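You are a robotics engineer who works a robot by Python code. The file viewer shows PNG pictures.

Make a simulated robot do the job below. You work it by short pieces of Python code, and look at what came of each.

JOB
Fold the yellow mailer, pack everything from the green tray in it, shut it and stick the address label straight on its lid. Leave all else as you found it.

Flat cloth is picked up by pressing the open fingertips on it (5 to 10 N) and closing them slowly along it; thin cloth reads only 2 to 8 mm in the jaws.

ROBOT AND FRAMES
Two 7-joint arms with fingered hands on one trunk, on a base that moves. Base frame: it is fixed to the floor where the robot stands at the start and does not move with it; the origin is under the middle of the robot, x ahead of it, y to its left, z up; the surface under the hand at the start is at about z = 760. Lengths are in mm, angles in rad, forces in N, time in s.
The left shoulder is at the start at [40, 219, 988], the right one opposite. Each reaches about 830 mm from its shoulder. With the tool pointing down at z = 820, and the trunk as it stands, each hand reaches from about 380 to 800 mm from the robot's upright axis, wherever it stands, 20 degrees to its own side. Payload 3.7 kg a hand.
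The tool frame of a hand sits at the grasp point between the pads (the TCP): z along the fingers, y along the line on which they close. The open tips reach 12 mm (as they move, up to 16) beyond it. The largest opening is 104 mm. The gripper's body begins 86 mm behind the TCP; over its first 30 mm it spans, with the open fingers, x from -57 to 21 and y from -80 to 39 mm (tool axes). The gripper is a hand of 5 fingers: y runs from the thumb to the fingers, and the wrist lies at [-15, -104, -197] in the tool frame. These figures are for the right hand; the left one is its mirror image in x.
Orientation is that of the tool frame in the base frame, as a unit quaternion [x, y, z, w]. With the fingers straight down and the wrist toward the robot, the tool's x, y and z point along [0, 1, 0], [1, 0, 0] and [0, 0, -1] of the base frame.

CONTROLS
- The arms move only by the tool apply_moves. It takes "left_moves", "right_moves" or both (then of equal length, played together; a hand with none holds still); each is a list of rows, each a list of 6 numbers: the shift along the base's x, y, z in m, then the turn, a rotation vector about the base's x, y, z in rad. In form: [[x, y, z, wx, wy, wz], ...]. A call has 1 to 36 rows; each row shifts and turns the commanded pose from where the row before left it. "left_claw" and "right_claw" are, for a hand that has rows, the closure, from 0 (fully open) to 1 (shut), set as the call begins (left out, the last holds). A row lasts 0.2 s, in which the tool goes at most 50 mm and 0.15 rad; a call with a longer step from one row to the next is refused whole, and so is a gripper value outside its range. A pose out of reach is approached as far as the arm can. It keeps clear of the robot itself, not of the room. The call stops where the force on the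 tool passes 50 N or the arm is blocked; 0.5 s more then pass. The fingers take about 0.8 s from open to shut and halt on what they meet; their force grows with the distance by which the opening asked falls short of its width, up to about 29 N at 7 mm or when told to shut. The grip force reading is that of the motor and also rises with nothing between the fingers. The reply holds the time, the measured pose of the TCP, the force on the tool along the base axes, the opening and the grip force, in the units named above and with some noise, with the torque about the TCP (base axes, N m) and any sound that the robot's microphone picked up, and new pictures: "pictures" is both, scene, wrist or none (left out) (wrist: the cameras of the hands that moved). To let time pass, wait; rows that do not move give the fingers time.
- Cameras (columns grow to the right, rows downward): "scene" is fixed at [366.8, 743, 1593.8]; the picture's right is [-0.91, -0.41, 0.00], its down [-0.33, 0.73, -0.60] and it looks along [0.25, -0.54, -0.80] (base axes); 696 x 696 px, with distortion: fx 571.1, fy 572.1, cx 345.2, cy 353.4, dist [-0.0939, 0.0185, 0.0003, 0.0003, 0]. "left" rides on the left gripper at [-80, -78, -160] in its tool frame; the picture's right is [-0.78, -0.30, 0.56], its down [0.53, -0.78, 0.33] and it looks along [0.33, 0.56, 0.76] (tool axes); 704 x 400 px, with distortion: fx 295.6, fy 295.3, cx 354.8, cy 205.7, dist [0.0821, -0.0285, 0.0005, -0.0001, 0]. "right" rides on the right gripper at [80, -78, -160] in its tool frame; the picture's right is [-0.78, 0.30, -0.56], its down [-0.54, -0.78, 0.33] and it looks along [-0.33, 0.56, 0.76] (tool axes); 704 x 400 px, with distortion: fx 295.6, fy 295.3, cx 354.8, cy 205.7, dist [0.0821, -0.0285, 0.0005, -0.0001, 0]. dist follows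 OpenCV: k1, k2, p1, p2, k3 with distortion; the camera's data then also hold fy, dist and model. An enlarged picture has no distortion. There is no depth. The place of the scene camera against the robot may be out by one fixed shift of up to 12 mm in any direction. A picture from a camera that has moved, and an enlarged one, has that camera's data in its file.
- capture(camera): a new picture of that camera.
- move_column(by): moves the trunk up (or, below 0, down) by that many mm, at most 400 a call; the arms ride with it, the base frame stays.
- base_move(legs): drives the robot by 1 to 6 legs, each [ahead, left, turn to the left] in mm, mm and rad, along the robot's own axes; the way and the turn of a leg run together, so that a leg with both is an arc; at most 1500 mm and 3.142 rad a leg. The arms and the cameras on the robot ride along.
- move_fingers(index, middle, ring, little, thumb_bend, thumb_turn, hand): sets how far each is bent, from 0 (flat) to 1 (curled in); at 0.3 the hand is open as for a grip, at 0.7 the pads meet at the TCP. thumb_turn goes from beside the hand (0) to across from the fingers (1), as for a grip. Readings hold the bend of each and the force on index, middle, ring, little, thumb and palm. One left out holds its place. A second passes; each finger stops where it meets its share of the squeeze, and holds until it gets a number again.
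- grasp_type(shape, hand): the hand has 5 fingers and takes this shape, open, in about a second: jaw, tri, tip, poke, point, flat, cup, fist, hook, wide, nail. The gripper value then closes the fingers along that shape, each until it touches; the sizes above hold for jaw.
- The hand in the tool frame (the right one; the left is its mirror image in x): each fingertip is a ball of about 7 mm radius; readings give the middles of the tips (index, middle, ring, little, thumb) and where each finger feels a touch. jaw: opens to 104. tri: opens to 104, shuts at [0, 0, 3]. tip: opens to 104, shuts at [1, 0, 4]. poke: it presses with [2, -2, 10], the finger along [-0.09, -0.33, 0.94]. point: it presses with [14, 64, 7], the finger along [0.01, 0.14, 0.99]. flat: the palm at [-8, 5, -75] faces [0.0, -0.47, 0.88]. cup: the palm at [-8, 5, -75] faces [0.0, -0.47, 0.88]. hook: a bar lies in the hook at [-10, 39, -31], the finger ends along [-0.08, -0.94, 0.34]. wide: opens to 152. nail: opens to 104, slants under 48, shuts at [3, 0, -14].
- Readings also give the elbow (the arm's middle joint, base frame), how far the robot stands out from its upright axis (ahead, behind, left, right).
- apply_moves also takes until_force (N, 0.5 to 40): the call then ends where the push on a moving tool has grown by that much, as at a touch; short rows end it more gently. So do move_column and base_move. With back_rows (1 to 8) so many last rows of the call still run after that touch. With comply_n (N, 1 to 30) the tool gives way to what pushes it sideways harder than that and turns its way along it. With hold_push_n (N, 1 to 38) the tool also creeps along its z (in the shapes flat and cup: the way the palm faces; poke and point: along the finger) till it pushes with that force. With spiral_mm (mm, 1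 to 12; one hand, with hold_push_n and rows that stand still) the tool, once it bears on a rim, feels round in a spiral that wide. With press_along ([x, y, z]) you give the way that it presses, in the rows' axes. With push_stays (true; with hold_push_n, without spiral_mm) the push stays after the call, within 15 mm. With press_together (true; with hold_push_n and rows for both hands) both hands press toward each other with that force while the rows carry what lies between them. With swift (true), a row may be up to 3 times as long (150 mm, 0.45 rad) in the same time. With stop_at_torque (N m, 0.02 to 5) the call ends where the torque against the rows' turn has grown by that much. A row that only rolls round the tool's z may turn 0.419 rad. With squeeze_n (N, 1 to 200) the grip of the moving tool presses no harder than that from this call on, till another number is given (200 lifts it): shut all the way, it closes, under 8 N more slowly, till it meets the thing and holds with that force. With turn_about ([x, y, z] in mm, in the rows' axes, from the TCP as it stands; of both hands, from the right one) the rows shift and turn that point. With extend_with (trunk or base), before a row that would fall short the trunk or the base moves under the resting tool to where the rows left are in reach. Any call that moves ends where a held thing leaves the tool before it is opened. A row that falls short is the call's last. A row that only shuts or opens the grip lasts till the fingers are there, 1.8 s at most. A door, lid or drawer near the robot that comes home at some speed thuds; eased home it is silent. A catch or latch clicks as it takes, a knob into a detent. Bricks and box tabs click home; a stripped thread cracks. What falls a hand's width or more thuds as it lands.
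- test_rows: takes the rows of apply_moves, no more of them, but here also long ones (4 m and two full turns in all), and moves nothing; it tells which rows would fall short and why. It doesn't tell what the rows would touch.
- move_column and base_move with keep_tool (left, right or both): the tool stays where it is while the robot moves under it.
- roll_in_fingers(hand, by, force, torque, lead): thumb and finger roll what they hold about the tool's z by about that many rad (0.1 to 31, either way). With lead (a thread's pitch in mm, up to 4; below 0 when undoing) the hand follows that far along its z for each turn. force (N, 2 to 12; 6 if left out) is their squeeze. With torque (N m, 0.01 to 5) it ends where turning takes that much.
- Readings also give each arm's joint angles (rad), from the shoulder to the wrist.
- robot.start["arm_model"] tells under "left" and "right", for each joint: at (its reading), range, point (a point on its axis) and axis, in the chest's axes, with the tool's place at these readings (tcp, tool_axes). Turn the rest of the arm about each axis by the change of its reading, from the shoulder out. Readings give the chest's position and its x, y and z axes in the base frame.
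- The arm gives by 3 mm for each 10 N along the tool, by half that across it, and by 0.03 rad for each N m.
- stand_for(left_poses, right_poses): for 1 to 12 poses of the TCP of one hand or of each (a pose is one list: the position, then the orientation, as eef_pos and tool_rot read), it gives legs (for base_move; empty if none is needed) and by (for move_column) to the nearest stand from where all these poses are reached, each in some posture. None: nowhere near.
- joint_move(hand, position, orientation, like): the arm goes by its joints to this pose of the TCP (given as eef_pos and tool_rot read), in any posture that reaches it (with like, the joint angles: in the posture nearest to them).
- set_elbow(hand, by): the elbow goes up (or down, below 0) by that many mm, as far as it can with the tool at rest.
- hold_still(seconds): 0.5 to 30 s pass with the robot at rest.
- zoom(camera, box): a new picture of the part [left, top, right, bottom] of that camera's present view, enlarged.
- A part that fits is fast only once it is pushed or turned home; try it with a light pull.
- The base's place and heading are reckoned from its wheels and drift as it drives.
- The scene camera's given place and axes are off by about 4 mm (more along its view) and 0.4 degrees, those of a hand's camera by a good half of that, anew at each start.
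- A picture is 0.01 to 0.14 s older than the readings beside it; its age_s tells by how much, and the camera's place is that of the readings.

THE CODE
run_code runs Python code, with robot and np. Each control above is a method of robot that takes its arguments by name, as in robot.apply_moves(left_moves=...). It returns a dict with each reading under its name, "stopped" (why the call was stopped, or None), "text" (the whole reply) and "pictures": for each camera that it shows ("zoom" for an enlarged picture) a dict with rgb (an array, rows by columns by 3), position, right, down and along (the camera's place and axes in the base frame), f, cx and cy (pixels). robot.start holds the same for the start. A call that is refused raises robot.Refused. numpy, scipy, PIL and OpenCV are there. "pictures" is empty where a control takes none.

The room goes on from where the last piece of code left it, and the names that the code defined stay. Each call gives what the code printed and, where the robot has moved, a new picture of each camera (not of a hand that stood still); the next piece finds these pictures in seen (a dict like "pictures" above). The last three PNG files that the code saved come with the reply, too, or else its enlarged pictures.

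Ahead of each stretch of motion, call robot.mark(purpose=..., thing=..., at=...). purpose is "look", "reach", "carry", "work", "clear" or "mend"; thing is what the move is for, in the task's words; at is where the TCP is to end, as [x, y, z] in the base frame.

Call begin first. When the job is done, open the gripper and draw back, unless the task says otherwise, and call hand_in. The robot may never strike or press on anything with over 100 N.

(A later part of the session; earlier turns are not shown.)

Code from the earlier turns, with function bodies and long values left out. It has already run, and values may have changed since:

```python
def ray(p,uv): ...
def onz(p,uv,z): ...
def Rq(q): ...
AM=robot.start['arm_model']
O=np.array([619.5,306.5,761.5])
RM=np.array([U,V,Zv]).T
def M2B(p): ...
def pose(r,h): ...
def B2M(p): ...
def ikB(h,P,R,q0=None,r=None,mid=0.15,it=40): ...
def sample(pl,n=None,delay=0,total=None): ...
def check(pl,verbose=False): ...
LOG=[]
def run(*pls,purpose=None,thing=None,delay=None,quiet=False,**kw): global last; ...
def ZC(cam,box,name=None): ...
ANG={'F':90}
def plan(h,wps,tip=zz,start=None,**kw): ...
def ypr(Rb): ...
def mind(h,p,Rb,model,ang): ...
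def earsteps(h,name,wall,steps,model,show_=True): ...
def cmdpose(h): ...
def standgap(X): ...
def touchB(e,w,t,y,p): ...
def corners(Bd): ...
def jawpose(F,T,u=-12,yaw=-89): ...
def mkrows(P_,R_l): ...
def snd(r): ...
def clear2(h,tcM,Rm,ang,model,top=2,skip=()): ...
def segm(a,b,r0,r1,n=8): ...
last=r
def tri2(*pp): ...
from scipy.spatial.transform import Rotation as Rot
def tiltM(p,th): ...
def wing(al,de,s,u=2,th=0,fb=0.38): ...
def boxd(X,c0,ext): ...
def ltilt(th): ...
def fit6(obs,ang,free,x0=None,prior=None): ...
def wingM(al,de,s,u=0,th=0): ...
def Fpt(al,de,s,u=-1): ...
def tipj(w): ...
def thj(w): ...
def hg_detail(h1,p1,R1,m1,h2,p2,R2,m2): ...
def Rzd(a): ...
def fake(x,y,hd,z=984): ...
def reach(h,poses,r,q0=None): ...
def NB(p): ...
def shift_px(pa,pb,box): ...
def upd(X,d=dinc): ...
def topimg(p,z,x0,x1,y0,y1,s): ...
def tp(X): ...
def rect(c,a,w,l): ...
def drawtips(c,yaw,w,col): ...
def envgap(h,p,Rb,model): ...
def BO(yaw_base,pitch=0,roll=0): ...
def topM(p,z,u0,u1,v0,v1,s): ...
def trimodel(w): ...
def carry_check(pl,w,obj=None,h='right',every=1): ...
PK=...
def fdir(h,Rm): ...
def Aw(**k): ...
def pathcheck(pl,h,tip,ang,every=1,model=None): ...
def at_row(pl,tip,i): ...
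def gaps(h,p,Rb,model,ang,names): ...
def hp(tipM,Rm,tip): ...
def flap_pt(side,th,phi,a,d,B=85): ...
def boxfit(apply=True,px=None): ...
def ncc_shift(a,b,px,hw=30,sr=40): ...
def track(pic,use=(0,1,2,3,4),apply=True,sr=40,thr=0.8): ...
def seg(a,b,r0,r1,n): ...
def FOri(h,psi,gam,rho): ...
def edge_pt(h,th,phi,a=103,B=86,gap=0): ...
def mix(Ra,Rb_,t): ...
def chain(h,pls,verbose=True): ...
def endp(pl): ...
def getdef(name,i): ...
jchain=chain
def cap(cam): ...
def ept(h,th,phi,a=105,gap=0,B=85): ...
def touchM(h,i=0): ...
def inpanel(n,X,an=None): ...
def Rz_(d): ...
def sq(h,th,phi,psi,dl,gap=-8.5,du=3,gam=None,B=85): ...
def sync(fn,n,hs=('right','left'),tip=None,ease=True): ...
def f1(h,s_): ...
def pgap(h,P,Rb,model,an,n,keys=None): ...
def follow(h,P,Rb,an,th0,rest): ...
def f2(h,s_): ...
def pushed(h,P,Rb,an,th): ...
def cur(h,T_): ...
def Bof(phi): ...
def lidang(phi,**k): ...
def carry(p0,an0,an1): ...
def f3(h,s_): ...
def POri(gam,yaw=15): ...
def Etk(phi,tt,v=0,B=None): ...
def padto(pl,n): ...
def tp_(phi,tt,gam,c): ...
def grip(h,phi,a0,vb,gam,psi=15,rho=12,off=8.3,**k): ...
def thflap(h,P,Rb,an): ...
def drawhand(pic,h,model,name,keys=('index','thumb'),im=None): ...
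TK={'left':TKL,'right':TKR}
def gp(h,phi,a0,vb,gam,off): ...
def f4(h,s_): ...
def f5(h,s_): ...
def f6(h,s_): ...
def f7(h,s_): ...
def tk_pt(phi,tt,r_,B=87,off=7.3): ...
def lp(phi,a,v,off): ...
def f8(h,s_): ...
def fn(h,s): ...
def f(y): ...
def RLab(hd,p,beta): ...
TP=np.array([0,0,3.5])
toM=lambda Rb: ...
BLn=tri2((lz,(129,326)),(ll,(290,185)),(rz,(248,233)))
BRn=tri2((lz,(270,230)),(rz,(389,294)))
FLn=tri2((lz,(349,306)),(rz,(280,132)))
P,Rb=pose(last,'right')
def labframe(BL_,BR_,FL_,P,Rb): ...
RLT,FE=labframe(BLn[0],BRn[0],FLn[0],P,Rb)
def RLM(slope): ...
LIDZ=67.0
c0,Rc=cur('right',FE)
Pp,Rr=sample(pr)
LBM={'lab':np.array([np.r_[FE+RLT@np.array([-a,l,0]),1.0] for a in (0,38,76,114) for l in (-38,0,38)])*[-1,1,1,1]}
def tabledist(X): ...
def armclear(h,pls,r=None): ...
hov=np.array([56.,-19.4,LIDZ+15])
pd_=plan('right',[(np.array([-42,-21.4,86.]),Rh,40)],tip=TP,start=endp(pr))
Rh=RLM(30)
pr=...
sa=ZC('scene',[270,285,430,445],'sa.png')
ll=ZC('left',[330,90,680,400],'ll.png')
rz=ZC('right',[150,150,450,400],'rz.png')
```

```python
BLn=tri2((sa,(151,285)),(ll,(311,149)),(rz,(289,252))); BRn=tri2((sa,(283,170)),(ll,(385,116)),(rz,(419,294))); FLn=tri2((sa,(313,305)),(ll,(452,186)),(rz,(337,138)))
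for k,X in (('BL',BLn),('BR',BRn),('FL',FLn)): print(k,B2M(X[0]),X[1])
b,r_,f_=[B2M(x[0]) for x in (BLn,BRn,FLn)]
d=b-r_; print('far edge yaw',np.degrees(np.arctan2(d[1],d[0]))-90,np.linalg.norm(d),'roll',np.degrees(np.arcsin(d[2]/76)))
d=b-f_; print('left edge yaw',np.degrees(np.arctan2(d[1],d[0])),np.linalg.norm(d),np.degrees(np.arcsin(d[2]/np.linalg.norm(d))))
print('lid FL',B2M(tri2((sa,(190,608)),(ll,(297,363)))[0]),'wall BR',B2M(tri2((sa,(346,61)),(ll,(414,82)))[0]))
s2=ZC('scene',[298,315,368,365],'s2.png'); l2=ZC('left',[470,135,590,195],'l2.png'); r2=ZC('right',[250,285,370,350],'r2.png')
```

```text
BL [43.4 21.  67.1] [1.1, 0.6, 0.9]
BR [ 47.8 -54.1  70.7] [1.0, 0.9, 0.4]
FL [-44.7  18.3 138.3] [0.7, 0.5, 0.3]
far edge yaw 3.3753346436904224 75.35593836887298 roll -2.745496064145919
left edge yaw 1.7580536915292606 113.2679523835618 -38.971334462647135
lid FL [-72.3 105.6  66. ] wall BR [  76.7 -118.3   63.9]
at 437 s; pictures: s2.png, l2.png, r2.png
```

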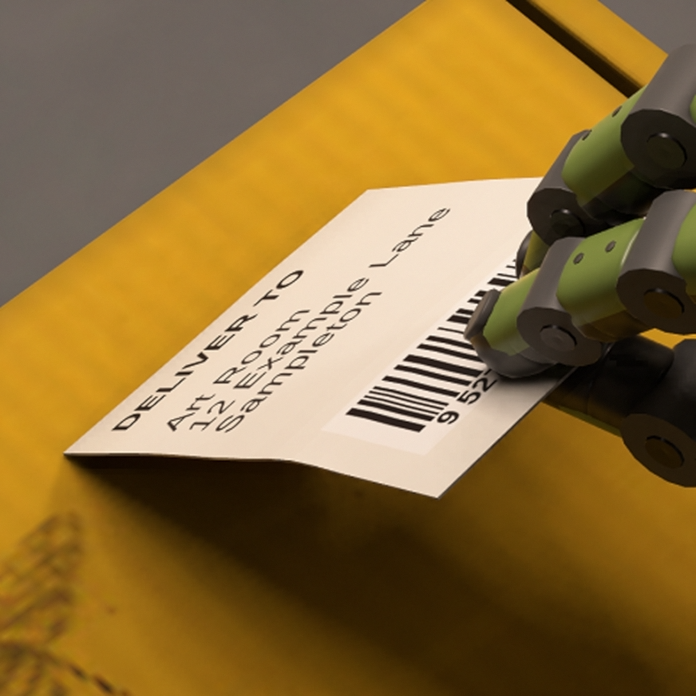

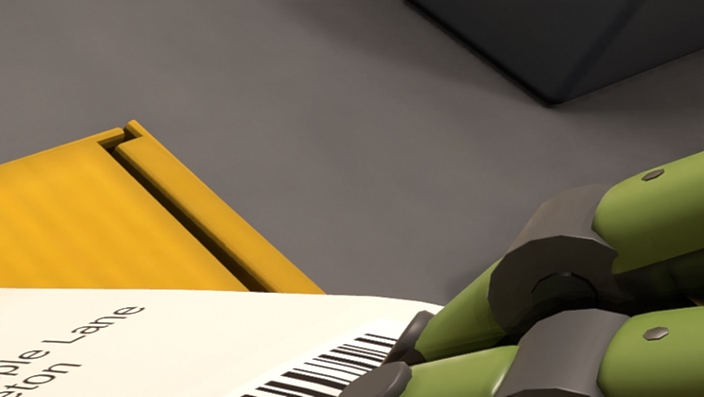

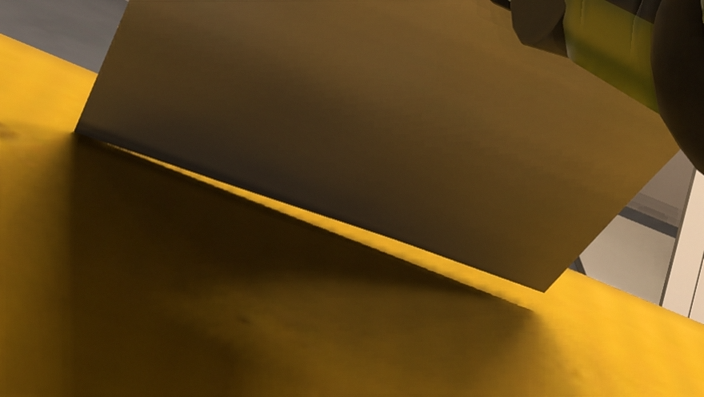

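```python
def linedir(*obs):
    N=[]
    for p,a,b in obs:
        da=np.array(ray(p,np.array(a,float))).reshape(-1)[-3:]; db=np.array(ray(p,np.array(b,float))).reshape(-1)[-3:]; n=np.cross(da,db); N.append(n/np.linalg.norm(n))
    u_,s_,vt=np.linalg.svd(np.array(N)); d=vt[-1]@RM; d*=np.sign(d[1]); return d,s_
for nm,o in (('front',[(s2,(438,497),(543,402)),(rz,(337,138),(396,160))]),('far',[(s2,(64,454),(367,189)),(r2,(76,131),(545,293))])):
    d,s_=linedir(*o); print(nm,'yaw',np.degrees(np.arctan2(d[1],d[0]))-90,'roll',np.degrees(np.arcsin(d[2])),s_)
# lid's own edges, seen by the same cameras
d,s_=linedir((sa,(190,608),(520,340)),(rz,(0,287),(246,379))); print('lid front/wall',np.degrees(np.arctan2(d[1],d[0]))-90,np.degrees(np.arcsin(d[2])))
a_=B2M(onz(sa,(0,311),829.5)[0]); b_=B2M(onz(sa,(330,75),829.5)[0]); print('back edge',a_,b_,np.degrees(np.arctan2(*(a_-b_)[1::-1]))-90)
print(B2M(tri2((s2,(64,454)),(r2,(76,131)))[0]),B2M(tri2((s2,(367,189)),(r2,(545,293)))[0]))
```

```text
front yaw 3.261815701424311 roll -2.7194872053367614 [1.2 0.7]
far yaw 4.071818928590218 roll -1.7600265906787333 [1.3 0.5]
lid front/wall -0.40090830287617507 -0.45699533902344297
back edge [75.5 70.6 66.9] [  75.  -106.3   66.9] -0.18514624813863634
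[43.7 21.4 67.5] [ 49.3 -54.3  69.7]
at 437 s; pictures: none, as the robot has not moved
```

```python
P,Rb=pose(last,'right'); FEm=np.array([46.0,-16.5,68.8]); FE=(M2B(FEm)-P)@Rb; print(FE)
c0,Rc=cur('right',FE); Rmeas=RM.T@Rb; print(c0,np.degrees(Rot.from_matrix(Rc@Rmeas.T).as_rotvec()))
dRc=Rot.from_euler('z',-3.8,degrees=True).as_matrix()@Rot.from_euler('x',2.3,degrees=True).as_matrix()
Rh=Rot.from_euler('y',-2,degrees=True).as_matrix()@dRc@Rc
off=c0-FEm
pr=plan('right',[(c0+[3,-1,5],mix(Rc,Rh,0.4),25),(np.array([56.5,-19.6,73.0])+off,Rh,25)],tip=FE,spline=True); print(pr['n'])
run(pr,purpose='carry',thing='address label')
s2=ZC('scene',[295,310,370,365],'s2.png'); r2=ZC('right',[250,215,390,350],'r2.png'); ll=ZC('left',[440,140,620,260],'ll.png')
```

```text
[-24.9 -21.7  98. ]
[ 45.1 -17.8  70.9] [ 0.1 -0.1 -0.3]
3
t 438.5 stopped None
right tcpM [-25.6 -22.8 137.4] F(M) [0.2 0.6 0.1] w 0.0 ff [3.1, 2.2, 0.0, 0.1, 5.8, 0.0] q [1.108, 0.023, -1.515, 1.831, -0.675, -1.632, 1.569] idxM [-22.9 -13.2 139.8]
>> right joints allow a turn about the tool's z of: [0.873, -2.443]
at 438 s; pictures: scene, right, s2.png, r2.png, ll.png
```

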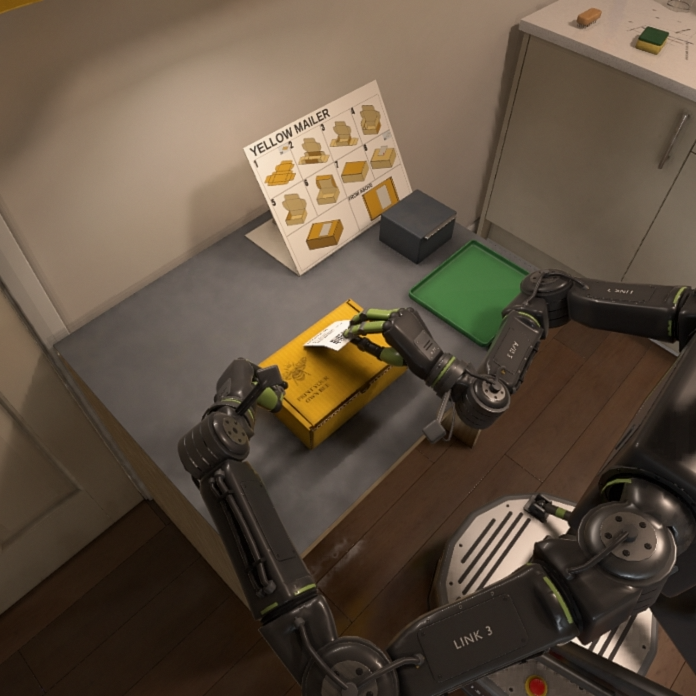

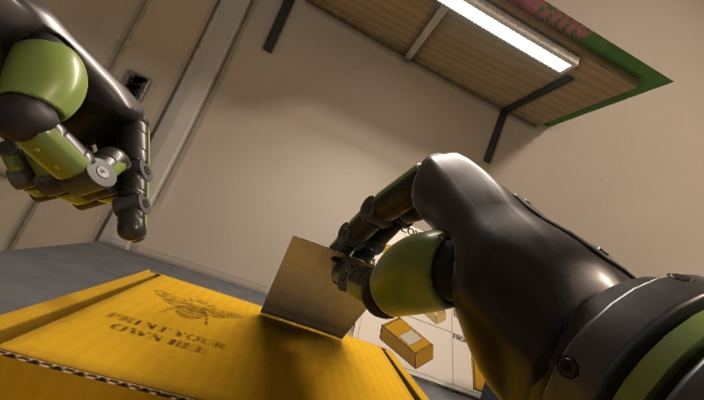

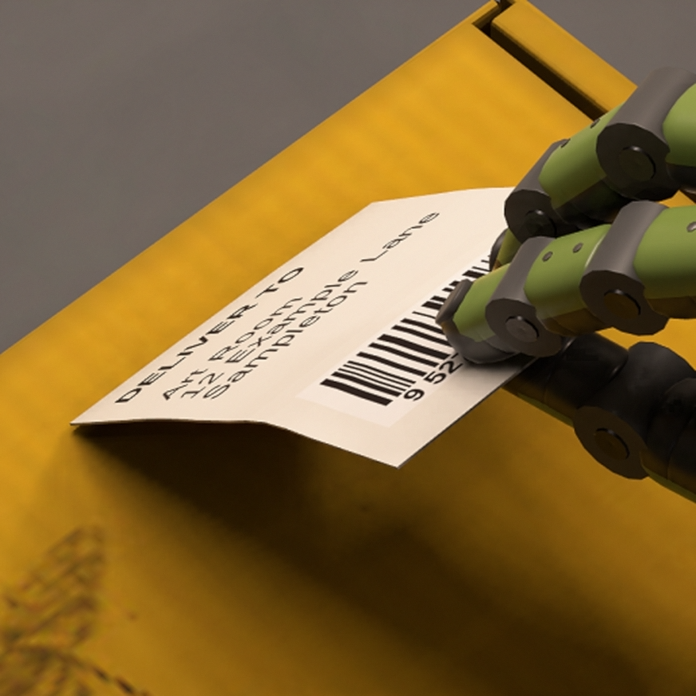

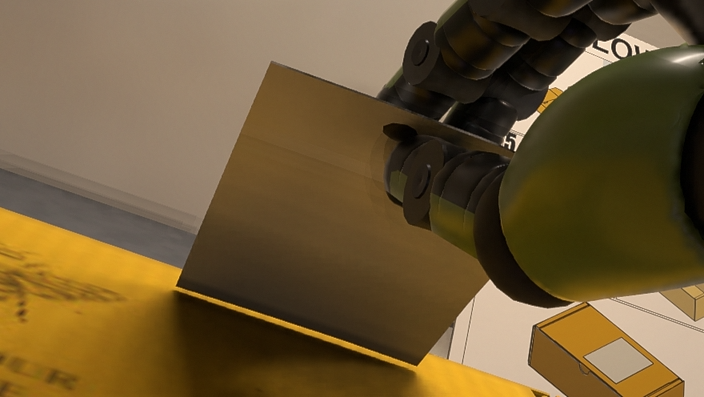

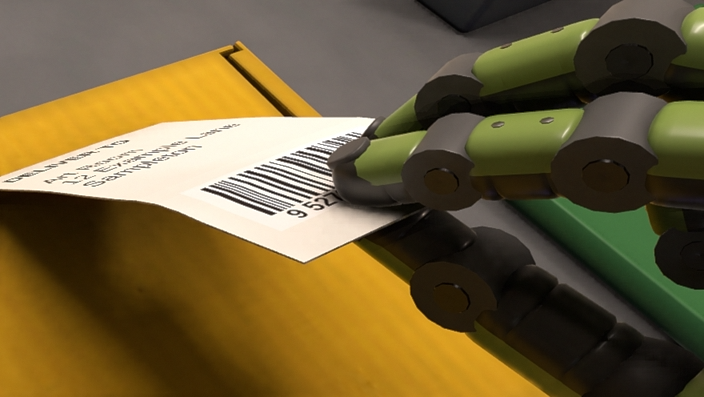

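```python
b=B2M(tri2((s2,(71,423)),(r2,(176,286)))[0]); r_=B2M(tri2((s2,(373,202)),(r2,(419,366)),(ll,(162,122)))[0]); f_=B2M(tri2((s2,(397,466)),(r2,(272,62)),(ll,(304,262)))[0]); k_=B2M(tri2((s2,(262,422)),(r2,(241,135)),(ll,(158,203)))[0])
print(b,r_,f_,k_,np.linalg.norm(k_-f_),np.linalg.norm(b-k_))
d=b-r_; print('far edge yaw',np.degrees(np.arctan2(d[1],d[0]))-90,np.linalg.norm(d),'roll',np.degrees(np.arcsin(d[2]/76)))
d=b-f_; print('left edge yaw',np.degrees(np.arctan2(d[1],d[0])),np.linalg.norm(d),np.degrees(np.arcsin(d[2]/np.linalg.norm(d))))
d=k_-f_; print('held strip slope',np.degrees(np.arcsin(d[2]/np.linalg.norm(d))))
for nm,o in (('front',[(s2,(397,466),(510,380)),(r2,(272,62),(378,98))]),('far',[(s2,(71,423),(373,202)),(r2,(176,286),(419,366))]),('back edge',[(s2,(0,353),(470,15)),(r2,(0,208),(180,268))])):
    d,s_=linedir(*o); print(nm,'yaw',np.degrees(np.arctan2(d[1],d[0]))-90,'roll',np.degrees(np.arcsin(d[2])),s_)
print(cur('right',TP)[0],B2M(pose(last,'right')[0]+pose(last,'right')[1]@TP),last['right_elbow'])
```

```text
[53.5 16.9 68.3] [ 52.4 -58.9  68.7] [-34.5  17.1 139.9] [ -1.5  17.  120.7] 38.15509001057672 75.9491061909121
far edge yaw -0.8390950039687652 75.81534330441532 roll -0.2820176106618865
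left edge yaw -0.13828101186227965 113.40531421127254 -39.14321629449094
held strip slope -30.180401317635503
front yaw -1.268176821675695 roll -2.215079959476407 [1.2 0.7]
far yaw -0.1761957736237747 roll -0.280861102078469 [1.3 0.5]
back edge yaw -0.1634437796051742 roll -0.2497839342962103 [1.3 0.5]
[-23.3 -21.8 136.6] [-22.6 -21.9 136. ] [313.5, -42.3, 847.7]
at 438 s; pictures: scene
```

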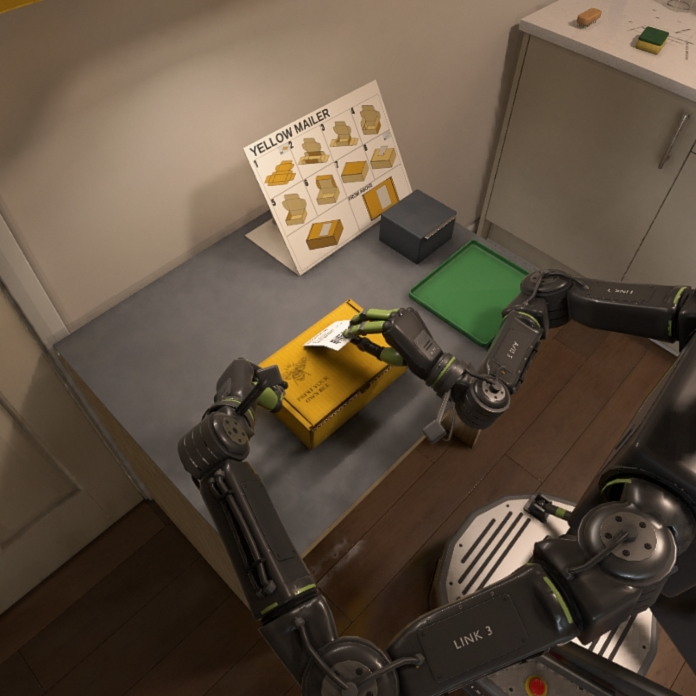

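```python
l3=ZC('left',[430,155,530,225],'l3.png')
g=l3['rgb'].astype(float)[:,:,2]; pts_=[]
for x in range(40,600,12):
    col=g[:,x]; idx=np.where(col>130)[0]
    if len(idx)==0: continue
    y0=idx.max()
    if y0+3>=len(col): continue
    yy=y0-2+ (np.clip((col[y0-2:y0+4]-col[y0+3])/(col[y0-3]-col[y0+3]),0,1)).sum()-0.5
    d=np.array(ray(l3,np.array([x,yy]))).reshape(-1)[-3:]@RM; o=B2M(np.array(l3['position'])); X=o+d*(17.0-o[1])/d[1]; pts_.append(X[[0,2]])
pts_=np.array(pts_); s_=np.r_[0,np.cumsum(np.linalg.norm(np.diff(pts_,axis=0),axis=1))]
sl=np.degrees(np.arctan2(pts_[2:,1]-pts_[:-2,1],-(pts_[2:,0]-pts_[:-2,0])))
print(pts_[0]); print([(int(a),round(float(b_),1)) for a,b_ in zip(s_[1:-1],sl)])
dc=tri2((s2,(608,440)),(ll,(453,298)),(r2,(423,182))); print(B2M(dc[0]),dc[1],'disc r',42*((dc[0]-ll['position'])@ll['along'])/ll['f'])
```

```text
[35.9 84.2]
[(3, 46.3), (6, 45.2), (9, 45.3), (12, 45.1), (15, 43.8), (17, 43.4), (20, 43.3), (23, 42.3), (26, 42.3), (28, 42.6), (31, 43.3), (33, 43.5), (36, 42.8), (38, 43.8), (40, 45.1), (43, 45.2), (45, 43.6), (47, 40.6), (49, 40.1), (52, 36.8), (54, 32.8), (56, 32.7), (58, 30.5), (60, 28.5), (62, 28.1), (64, 28.1), (66, 29.0), (67, 29.7), (69, 29.8), (71, 29.9), (73, 30.3), (75, 30.1), (76, 29.9), (78, 30.2), (80, 29.9), (81, 29.4), (83, 29.7), (85, 29.8), (86, 30.2), (88, 30.0), (89, 50.1), (91, 69.9), (93, 71.9), (95, 71.7), (97, 71.9)]
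[-50.  -17.6 129.6] [0.9, 0.8, 0.2] disc r 8.646777088341388
at 438 s; pictures: l3.png
```

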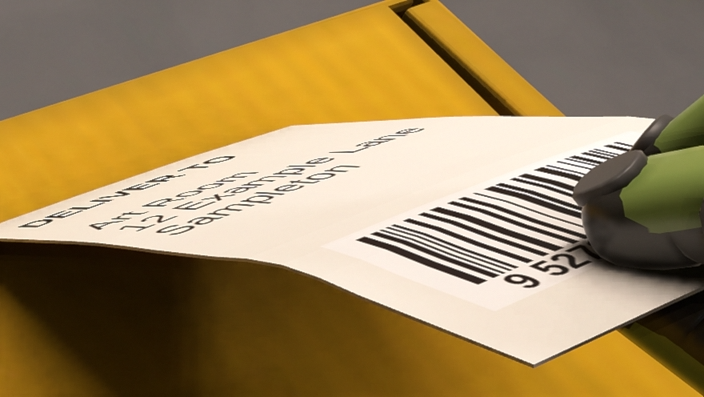

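```python
c0,Rc=cur('right',TP); m0=B2M(pose(last,'right')[0]+pose(last,'right')[1]@TP); off=c0-m0
KO=np.array([21.1,0,-15.3])
def pin(h): return np.array([56.8-np.sqrt(76**2-h*h),-20.9,67.6+h])-KO+off
wp=[(pin(h),Rc,sp) for h,sp in ((51,20),(40,45),(27,45),(14,40),(3.5,25))]
print([w[0] for w in wp])
pr=plan('right',wp,tip=TP,spline=True); check(pr); armclear('right',[pr])
print(mind('right',*endp(pr),trimodel(0),ANG),envgap('right',*endp(pr),trimodel(0)))
cl,Rl=cur('left',TK['left']); print(cl,Rl@np.array([0.09,-0.33,0.94]))
for nm,R_ in (('now',Rl),('50,24,42',FOri('left',50,24,42)),('60,30,50',FOri('left',60,30,50)),('60,24,60',FOri('left',60,24,60)),('70,24,70',FOri('left',70,24,70))):
    o=[]
    for u_ in (38,0,-38):
        p_,Rb_=hp([u_,-20,74.5],R_,TK['left']); q1,ep,er,pts=ikB('left',p_,Rb_,it=100,mid=0.05); l_,h_=np.array(AM['left']['range']).T
        o.append('m%.2f z%d'%(np.minimum(q1-l_,h_-q1).min(),pts[3][2]))
    p_,Rb_=hp([38,-20,74.5],R_,TK['left'])
    print(nm,(R_@np.array([0.09,-0.33,0.94])).round(2),o,gaps('left',p_,Rb_,PK,ANG,['lid','bL']),hg_detail('right',*endp(pr),trimodel(10),'left',p_,Rb_,PK)[0],envgap('left',p_,Rb_,PK)[-10:])
```

```text
[array([-21.4, -20.8, 134.5]), array([-29.7, -20.8, 123.5]), array([-36.1, -20.8, 110.5]), array([-39.7, -20.8,  97.5]), array([-41. , -20.8,  87. ])]
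right rows 8 margin 0.39 err 0.0 elbow z 756
every row is in reach
right fingertips at the last pose, as now bent (base frame): [[577.0, 237.0, 854.0], [575.0, 219.0, 852.0], [505.0, 211.0, 869.0], [499.0, 200.0, 869.0], [571.0, 230.0, 844.0]]
[(84, 843), (79, 837), (72, 827), (66, 818), (62, 809), (59, 801), (59, 793), (60, 787), (62, 781)] [ 0.8  0.  -1.4  1.8 -0.9 -1.5  1.5] [271. -24. 781.] [349. 254. 834.]
thumb/F 2 thumb/lid 4 thumb/tuck 4 table 12 tray 147 items 161 disp 293 label 299 stand 274
[ -9.  107.  109.1] [-0.4 -0.5 -0.8]
now [-0.4 -0.5 -0.8] ['m1.00 z923', 'm0.82 z930', 'm0.65 z937'] index/lid 1 curl/lid 6 thumb/lid 22 rest/lid 28 36.5  stand 177
50,24,42 [-0.5 -0.4 -0.8] ['m0.90 z906', 'm0.96 z906', 'm0.85 z912'] index/lid 1 curl/lid 6 thumb/lid 22 rest/lid 34 49.1  stand 160
60,30,50 [-0.5 -0.1 -0.8] ['m0.68 z931', 'm0.74 z925', 'm0.80 z924'] index/lid 1 curl/lid 17 thumb/lid 25 rest/lid 52 54.9  stand 155
60,24,60 [-0.4 -0.1 -0.9] ['m0.77 z919', 'm0.83 z916', 'm0.89 z917'] index/lid 1 thumb/lid 23 curl/lid 24 rest/lid 59 52.9  stand 166
70,24,70 [-0.3  0.  -1. ] ['m0.65 z928', 'm0.71 z920', 'm0.77 z918'] index/lid 1 thumb/lid 24 curl/lid 31 rest/lid 70 56.6  stand 171
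at 438 s; pictures: scene
```

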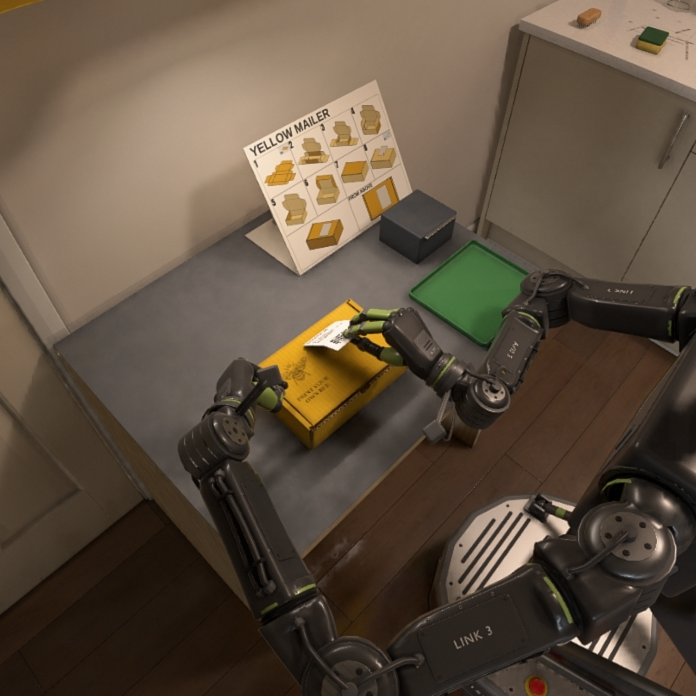

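```python
def Rs(d): return Rot.from_euler('y',d,degrees=True).as_matrix()
def pin2(h,d): return np.array([56.8-np.sqrt(76**2-h*h),-20.7,67.6+h])-Rs(d)@KO+off
wp=[(pin2(h,d),Rs(d)@Rc,sp) for h,d,sp in ((51,0,20),(40,0.8,45),(27,1.8,45),(14,2.8,40),(3.0,3.5,22))]
pr=plan('right',wp,tip=TP,spline=True)
print(mind('right',*endp(pr),trimodel(0),ANG),wp[-1][0])
RLp=FOri('left',56,24,56)
pl=plan('left',[(np.array([22,52,110.]),mix(Rl,RLp,0.55),110),(np.array([38,-20,90.]),RLp,80)],tip=TK['left'],spline=True); check(pl)
n=max(pr['n'],pl['n']); print(pr['n'],pl['n'])
P1,R1=sample(padto(pr,n+1)); P2,R2=sample(pl,n,1,n+1)
print([hg_detail('right',a,b.as_matrix(),trimodel(0),'left',c,d.as_matrix(),PK)[0] for a,b,c,d in zip(P1,R1,P2,R2)])
print([mind('left',c,d.as_matrix(),PK,ANG)[:14] for c,d in zip(P2,R2)])
```

```text
thumb/F 5 thumb/lid 7 thumb/tuck 7 [-40.  -20.6  87.7]
left rows 9 margin 0.8 err 0.0 elbow z 926
every row is in reach
left fingertips at the last pose, as now bent (base frame): [[649.0, 201.0, 853.0], [674.0, 227.0, 889.0], [687.0, 239.0, 887.0], [698.0, 248.0, 887.0], [661.0, 218.0, 892.0]]
9 9
[np.float64(114.6), np.float64(112.3), np.float64(100.3), np.float64(88.1), np.float64(77.6), np.float64(70.6), np.float64(66.2), np.float64(62.6), np.float64(60.5), np.float64(57.8), np.float64(54.3)]
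['index/iL 34 in', 'index/iL 34 in', 'index/iL 37 in', 'index/lid 38 i', 'index/lid 38 c', 'index/lid 36 c', 'index/lid 33 c', 'index/lid 29 c', 'index/lid 25 i', 'index/lid 20 i', 'index/lid 17 i']
at 438 s; pictures: scene
```

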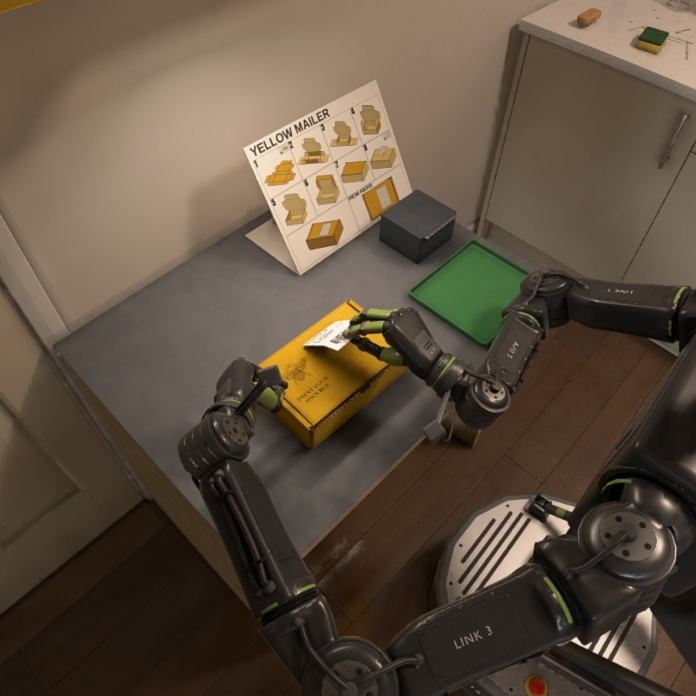

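```python
run(padto(pr,10),pl,delay={'left':1},purpose='carry',thing='address label')
print(last['right_elbow'],tabledist(np.array(last['right_elbow'])))
s2=ZC('scene',[290,295,410,415],'s2.png'); r2=ZC('right',[200,180,420,360],'r2.png'); ll=ZC('left',[280,130,620,380],'ll.png')
```

```text
t 441.0 stopped None
right tcpM [-41.7 -19.8  90. ] F(M) [-1.2 -0.9 -0.4] w 0.0 ff [2.7, 2.6, 0.0, 0.1, 5.4, 0.1] q [1.021, 0.012, -1.571, 1.813, -0.712, -1.655, 1.62] idxM [-38.4 -11.5  93.2]
left tcpM [ 40.5 -16.6  91.2] F(M) [-0.7 -1.1  0.8] w 0.0 ff [0.0, 0.0, 0.1, 0.0, 0.0, 0.0] q [1.381, 0.712, -1.194, 1.248, 2.019, -1.101, -0.173] idxM [ 38.9 -19.6  89.8]
>> left joints allow a turn about the tool's z of: [0.873, -2.443]
>> right joints allow a turn about the tool's z of: [0.873, -2.443]
[303.3, -32.6, 825.7] 70.45326996073359
at 441 s; pictures: scene, right, left, s2.png, r2.png, ll.png
```

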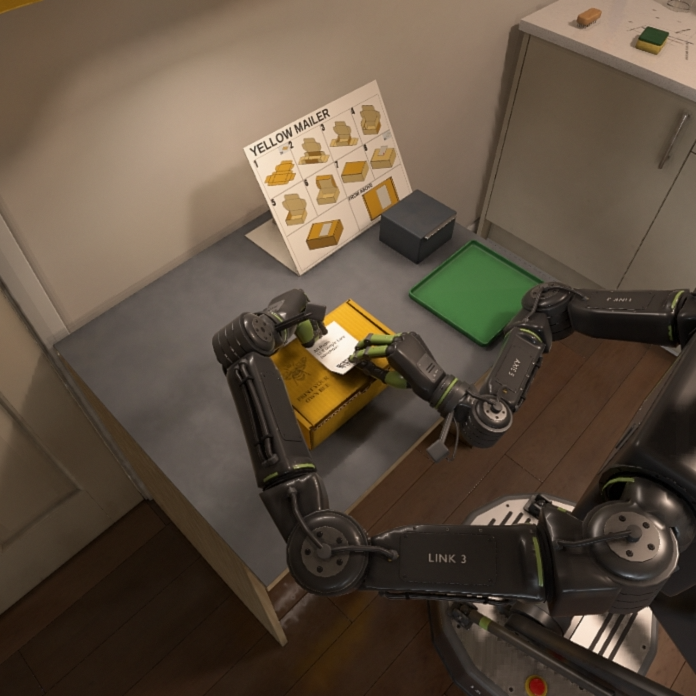

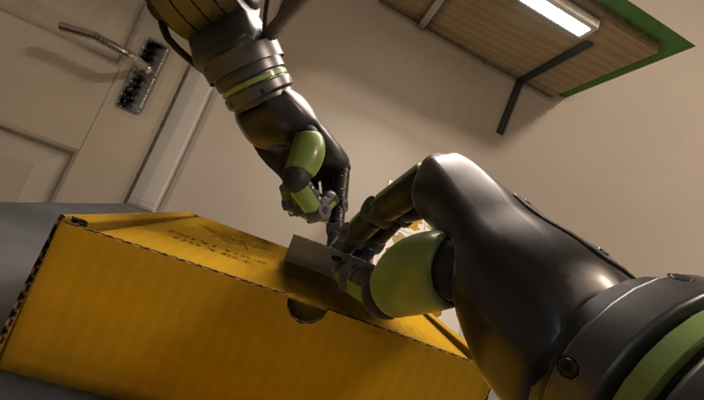

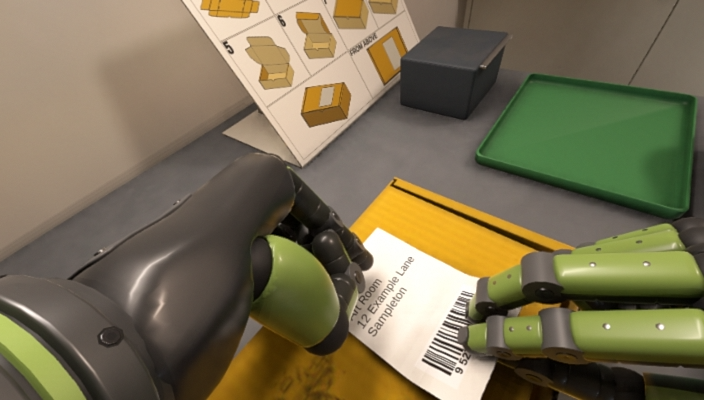

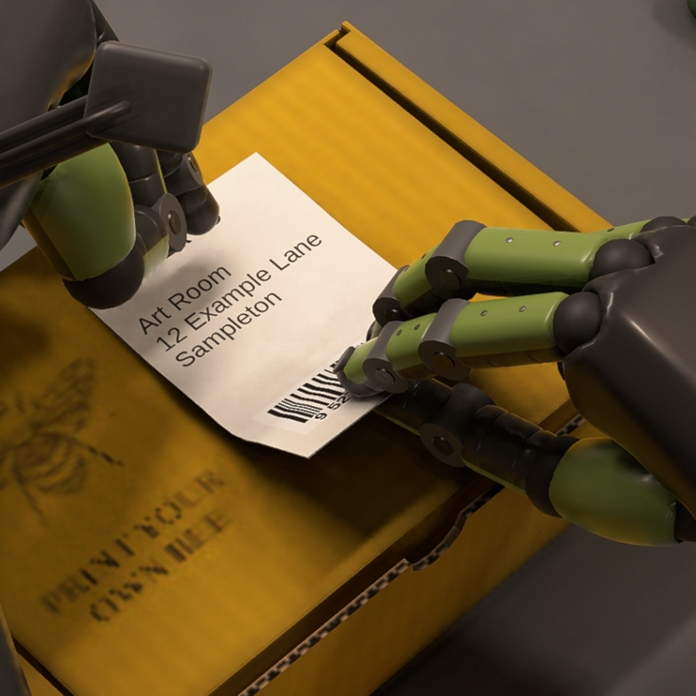

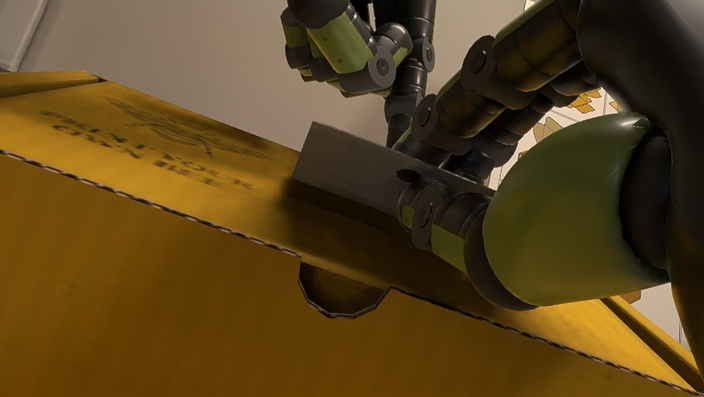

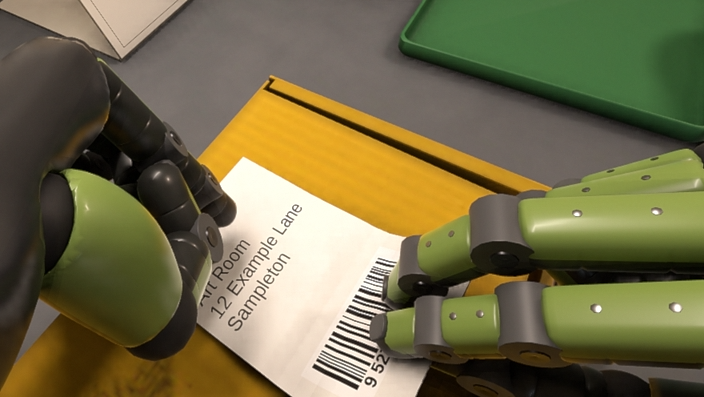

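```python
def oz(p,px,z): return B2M(onz(p,px,O[2]+z)[0])
br=tri2((s2,(256,152)),(ll,(244,157))); print('label BR',B2M(br[0]),br[1])
fl=tri2((s2,(307,458)),(r2,(313,121))); print('label FL',B2M(fl[0]),fl[1])
kk=tri2((s2,(236,436)),(r2,(291,177))); print('kink L',B2M(kk[0]),kk[1])
print('lid BR',B2M(tri2((s2,(326,44)),(ll,(263,89)))[0]),'wall',B2M(tri2((s2,(346,22)),(ll,(272,76)))[0]))
def yawof(p,a,b,z1,z2=None):
    A=oz(p,a,z1);B_=oz(p,b,z2 or z1); d=A-B_; return A.round(1),B_.round(1),round(float((np.degrees(np.arctan2(d[1],d[0]))+45)%90-45),2)
print('s label right',yawof(s2,(256,152),(321,207),68.2,67.8)); print('s label far',yawof(s2,(256,152),(208,187),68.2)); print('s label left',yawof(s2,(92,311),(163,374),68.2,67.8))
print('s lid right',yawof(s2,(328,47),(545,225),67.8,66.2)); print('s lid back',yawof(s2,(326,40),(205,125),67.8))
print('l label right',yawof(ll,(244,157),(318,197),68.2,67.8)); print('l lid right',yawof(ll,(264,90),(500,194),67.8,66.2))
```

```text
label BR [ 55.5 -58.5  68.8] [0.6, 0.6]
label FL [-48.3  19.1  93.4] [0.1, 0.1]
kink L [-18.4  18.4  72.1] [0.1, 0.1]
lid BR [  79.  -111.3   58.2] wall [  77.7 -118.9   63.3]
s label right (array([ 56.1, -59.5,  68.2]), array([ 27.3, -59.1,  67.8]), -0.78)
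s label far (array([ 56.1, -59.5,  68.2]), array([ 56.2, -39.7,  68.2]), -0.05)
s label left (array([45.3, 16.5, 68.2]), array([14.3, 16.6, 67.8]), -0.28)
s lid right (array([  71.8, -105.1,   67.8]), array([ -23.1, -103.6,   66.2]), -0.85)
s lid back (array([  74.4, -106.6,   67.8]), array([ 75. , -55.9,  67.8]), -0.7)
l label right (array([ 55.5, -58.1,  68.2]), array([ 14.5, -57.6,  67.8]), -0.81)
l lid right (array([  72.4, -102.7,   67.8]), array([ -50.1, -102.5,   66.2]), -0.1)
at 441 s; pictures: none, as the robot has not moved
```

```python
cl,Rl=cur('left',TK['left']); print(cl)
pl=plan('left',[(np.array([38,-20.5,79.]),Rl,35),(np.array([38,-20.5,73.]),Rl,14)],tip=TK['left'],spline=True); print(pl['n'])
run(pl,purpose='work',thing='address label')
print(touchM('left'),last['right_ft_force'],last['right_finger forces'])
s2=ZC('scene',[290,295,410,415],'s2.png'); ll=ZC('left',[280,130,620,380],'ll.png')
```

```text
[ 38.6 -19.8  89.9]
4
t 441.8 stopped None
left tcpM [ 40.4 -16.7  76.8] F(M) [0.4 0.6 2.5] w 0.0 ff [3.4, 0.0, 0.1, 0.0, 0.0, 0.0] q [1.353, 0.712, -1.19, 1.248, 2.016, -1.08, -0.19] idxM [ 38.8 -19.7  75.4]
>> left joints allow a turn about the tool's z of: [0.873, -2.443]
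[ 41.8 -20.3  67.8] [-0.1, 0.6, 0.1] [3.0, 2.4, 0.1, 0.0, 5.3, 0.0]
at 442 s; pictures: scene, left, s2.png, ll.png
```

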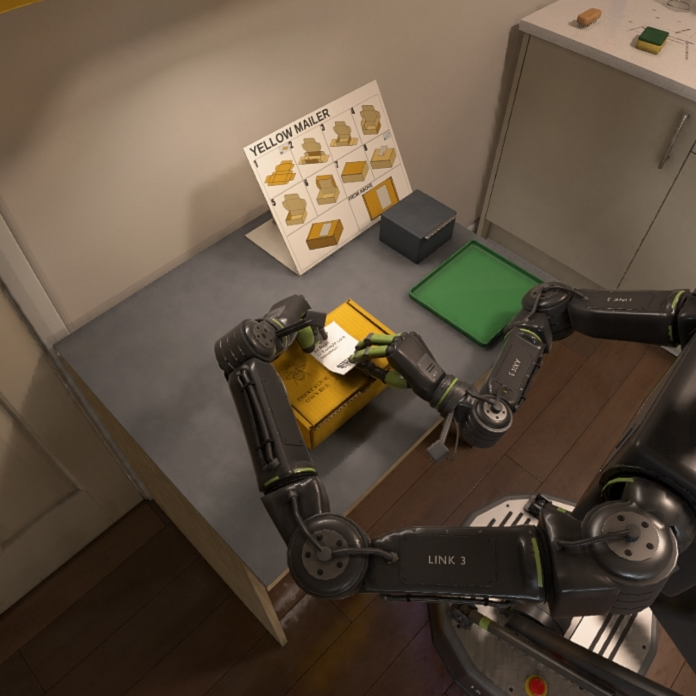

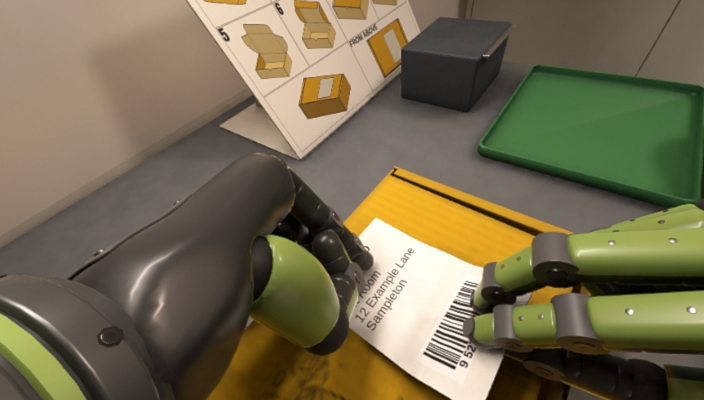

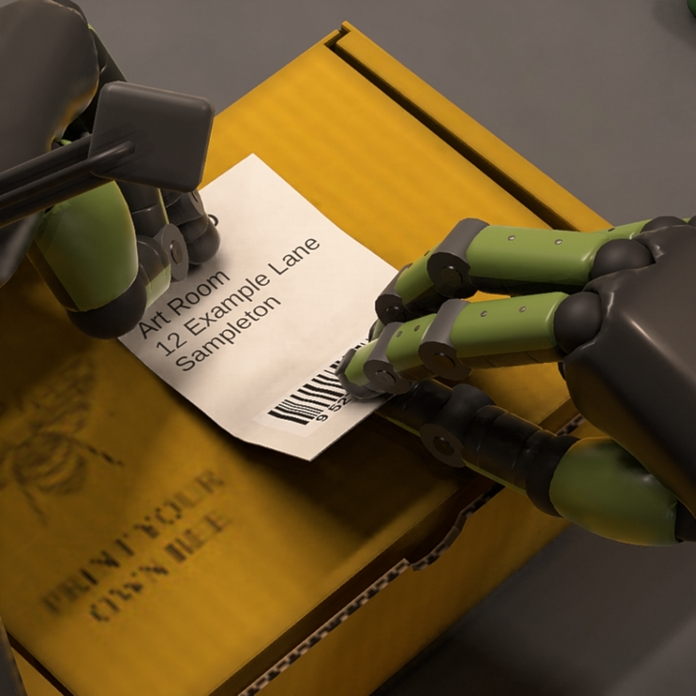

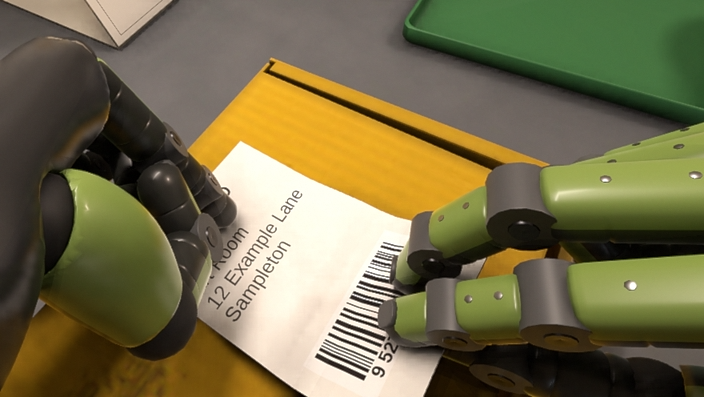

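```python
c0,Rc=cur('right',TP); cl,Rl=cur('left',TK['left']); print(c0,cl)
pr=plan('right',[(c0+[-1,0,3],Rc,8),(c0+[-14,0,3.5],Rc,35),(c0+[-34,-2,6],Rc,50),(c0+[-58,-10,16],Rc,70)],tip=TP,spline=True)
P1,R1=sample(pr); print(pr['n'],[mind('right',a,b.as_matrix(),trimodel(10),ANG)[:12] for a,b in zip(P1,R1)]); armclear('right',[pr])
pl=plan('left',[(cl+[0,0,-3],Rl,10)],tip=TK['left'])
robot.mark(purpose='clear',thing='address label',at=[float(a) for a in np.round(pr['tc'][-1])])
run(pr,padto(pl,pr['n']),right_claw=0.90)
print(touchM('left'),last['right_elbow'])
s2=ZC('scene',[290,295,410,415],'s2.png'); r2=ZC('right',[170,160,420,360],'r2.png'); ll=ZC('left',[280,130,620,400],'ll.png')
```

```text
[-39.5 -20.9  87. ] [ 38.  -20.8  73. ]
9 ['thumb/F 2 th', 'thumb/F 3 th', 'thumb/F 4 th', 'thumb/F 6 th', 'thumb/F 5 th', 'thumb/F 5 th', 'thumb/F 6 th', 'thumb/F 9 th', 'thumb/F 18 t', 'thumb/F 27 t']
[(67, 819), (64, 814), (62, 809), (61, 803), (60, 796), (61, 789), (64, 782), (68, 775), (74, 769), (80, 762)] [ 0.8 -0.  -1.4  2.  -0.9 -1.6  1.3] [255.  -5. 762.] [293. 267. 865.]
t 444.2 stopped None
right tcpM [-100.5  -31.7  106.4] F(M) [ 0.1 -0.2 -0.2] w 10.4 ff [0.1, 0.0, 0.0, 0.0, 0.5, 0.0] q [0.925, -0.019, -1.553, 1.986, -0.822, -1.77, 1.44] idxM [-94.1 -23.6 117. ]
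left tcpM [ 39.  -16.5  77.4] F(M) [-2.3  0.4  7.6] w 0.0 ff [7.4, 0.0, 0.1, 0.0, 0.0, 0.0] q [1.351, 0.71, -1.189, 1.248, 2.016, -1.082, -0.192] idxM [ 37.5 -19.5  76. ]
>> left joints allow a turn about the tool's z of: [0.873, -2.443]
>> right joints allow a turn about the tool's z of: [0.698, -2.618]
[ 40.3 -20.4  67.1] [286.4, -19.2, 800.8]
at 444 s; pictures: scene, right, s2.png, r2.png, ll.png
```

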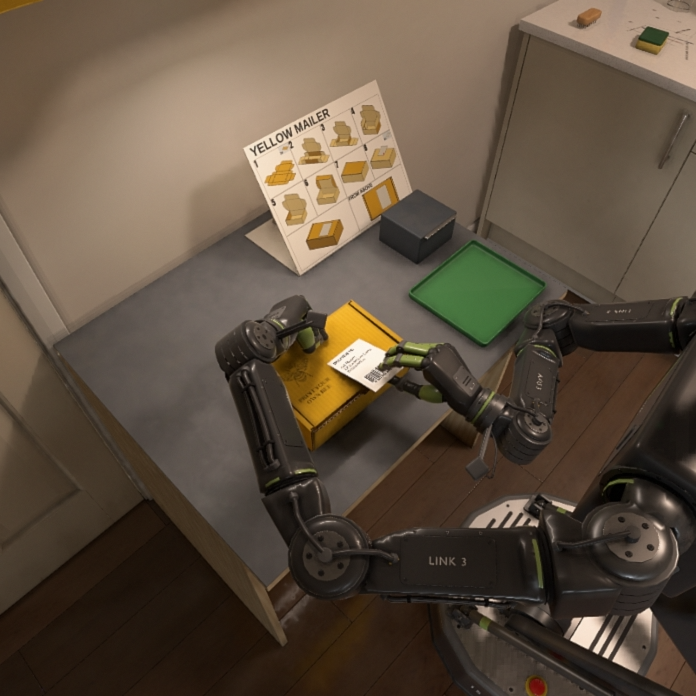

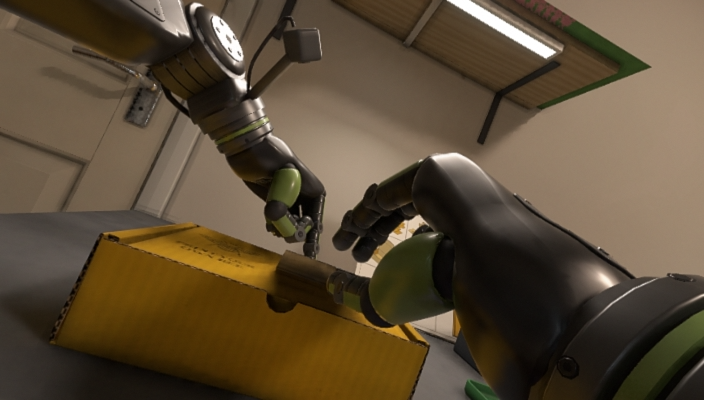

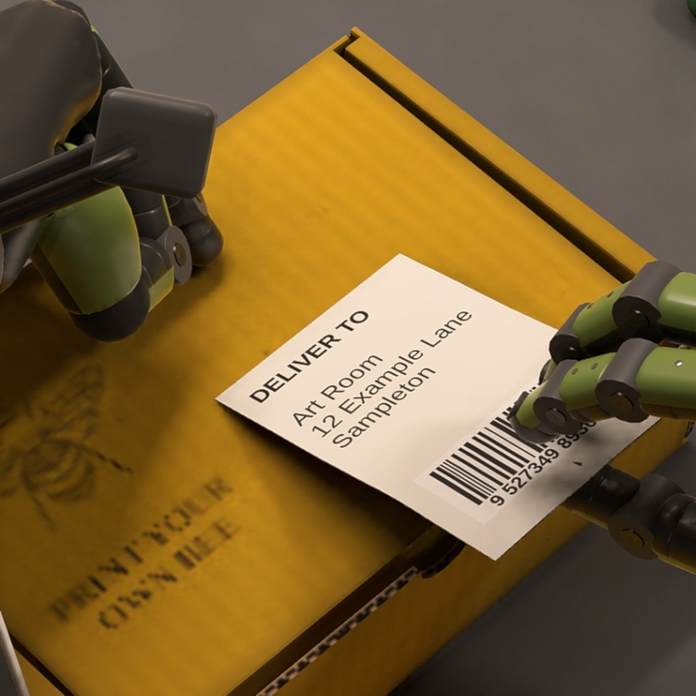

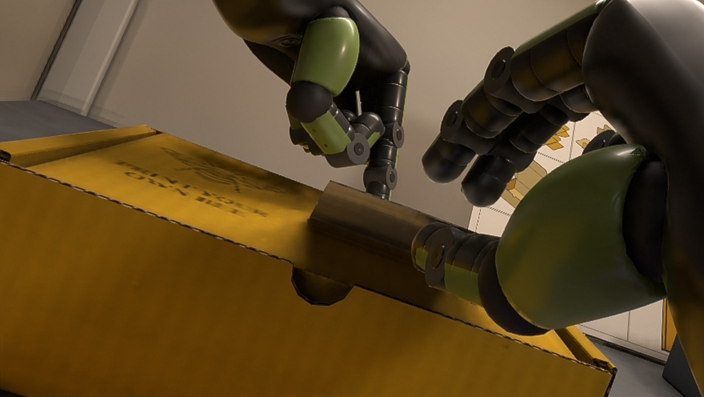

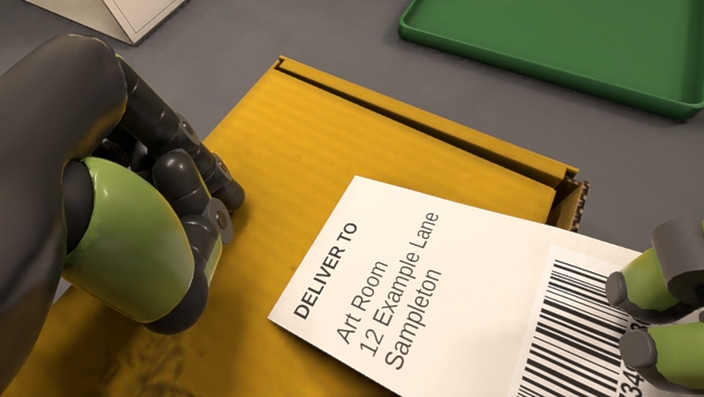

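```python
print(last['text'])
s3=ZC('scene',[362,350,412,400],'s3.png'); r3=ZC('right',[300,240,400,320],'r3.png'); l3=ZC('left',[380,230,704,400],'l3.png')
```

```text
time: 444.2
left_eef_pos: [650.2, 203.2, 840.0]
left_tool_rot: [0.928, 0.249, -0.241, 0.137]
left_ft_force: [-2.0, 1.2, 7.6]
left_torque: [0.01, -0.01, -0.01]
left_grip_width: 0.0
left_gripper_force: 0.1
left_shape: poke
left_bend: [0.71, 0.93, 0.95, 0.96, 1.0, 1.0]
left_finger forces: [7.4, 0.0, 0.1, 0.0, 0.0, 0.0]
left_fingertips: [[-2.1, 0.3, 3.0], [8.9, -3.7, -47.3], [25.0, -7.1, -54.8], [37.1, -9.4, -61.8], [-6.5, -3.1, -41.9]]
left_touch: [[3.5, 1.9, 10.3], -, -, -, -]
left_joint angles: [1.351, 0.71, -1.189, 1.248, 2.016, -1.082, -0.192]
left_elbow: [459.3, 560.3, 939.1]
right_eef_pos: [514.9, 240.7, 869.0]
right_tool_rot: [0.685, 0.509, 0.388, 0.348]
right_ft_force: [0.0, -0.2, -0.2]
right_torque: [0.03, 0.0, 0.01]
right_grip_width: 10.4
right_gripper_force: 0.0
right_shape: tri
right_bend: [0.66, 0.66, 0.95, 0.96, 0.66, 1.0]
right_finger forces: [0.1, 0.0, 0.0, 0.0, 0.5, 0.0]
right_fingertips: [[8.5, 11.9, 2.7], [-9.3, 11.7, 3.8], [-25.1, -7.2, -56.1], [-37.1, -8.1, -61.8], [0.7, -15.2, 3.8]]
right_touch: [-, -, -, -, [0.6, -7.7, 2.5]]
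right_joint angles: [0.925, -0.019, -1.553, 1.986, -0.822, -1.77, 1.44]
right_elbow: [286.4, -19.2, 800.8]
left joints allow a turn about the tool's z of: [0.873, -2.443]
right joints allow a turn about the tool's z of: [0.698, -2.618]
trunk travel left (down, up): [-227.0, 245.0]
robot x, y, heading: [64.0, 250.7, -0.305]
stands out: [650.0, 428.0, 487.0, 273.0]
chest position: [65.0, 252.2, 989.8]
chest axes: [[0.9551, -0.2963, -0.0004], [0.2963, 0.9551, -0.0016], [0.0008, 0.0014, 1.0]]
at 444 s; pictures: s3.png, r3.png, l3.png
```

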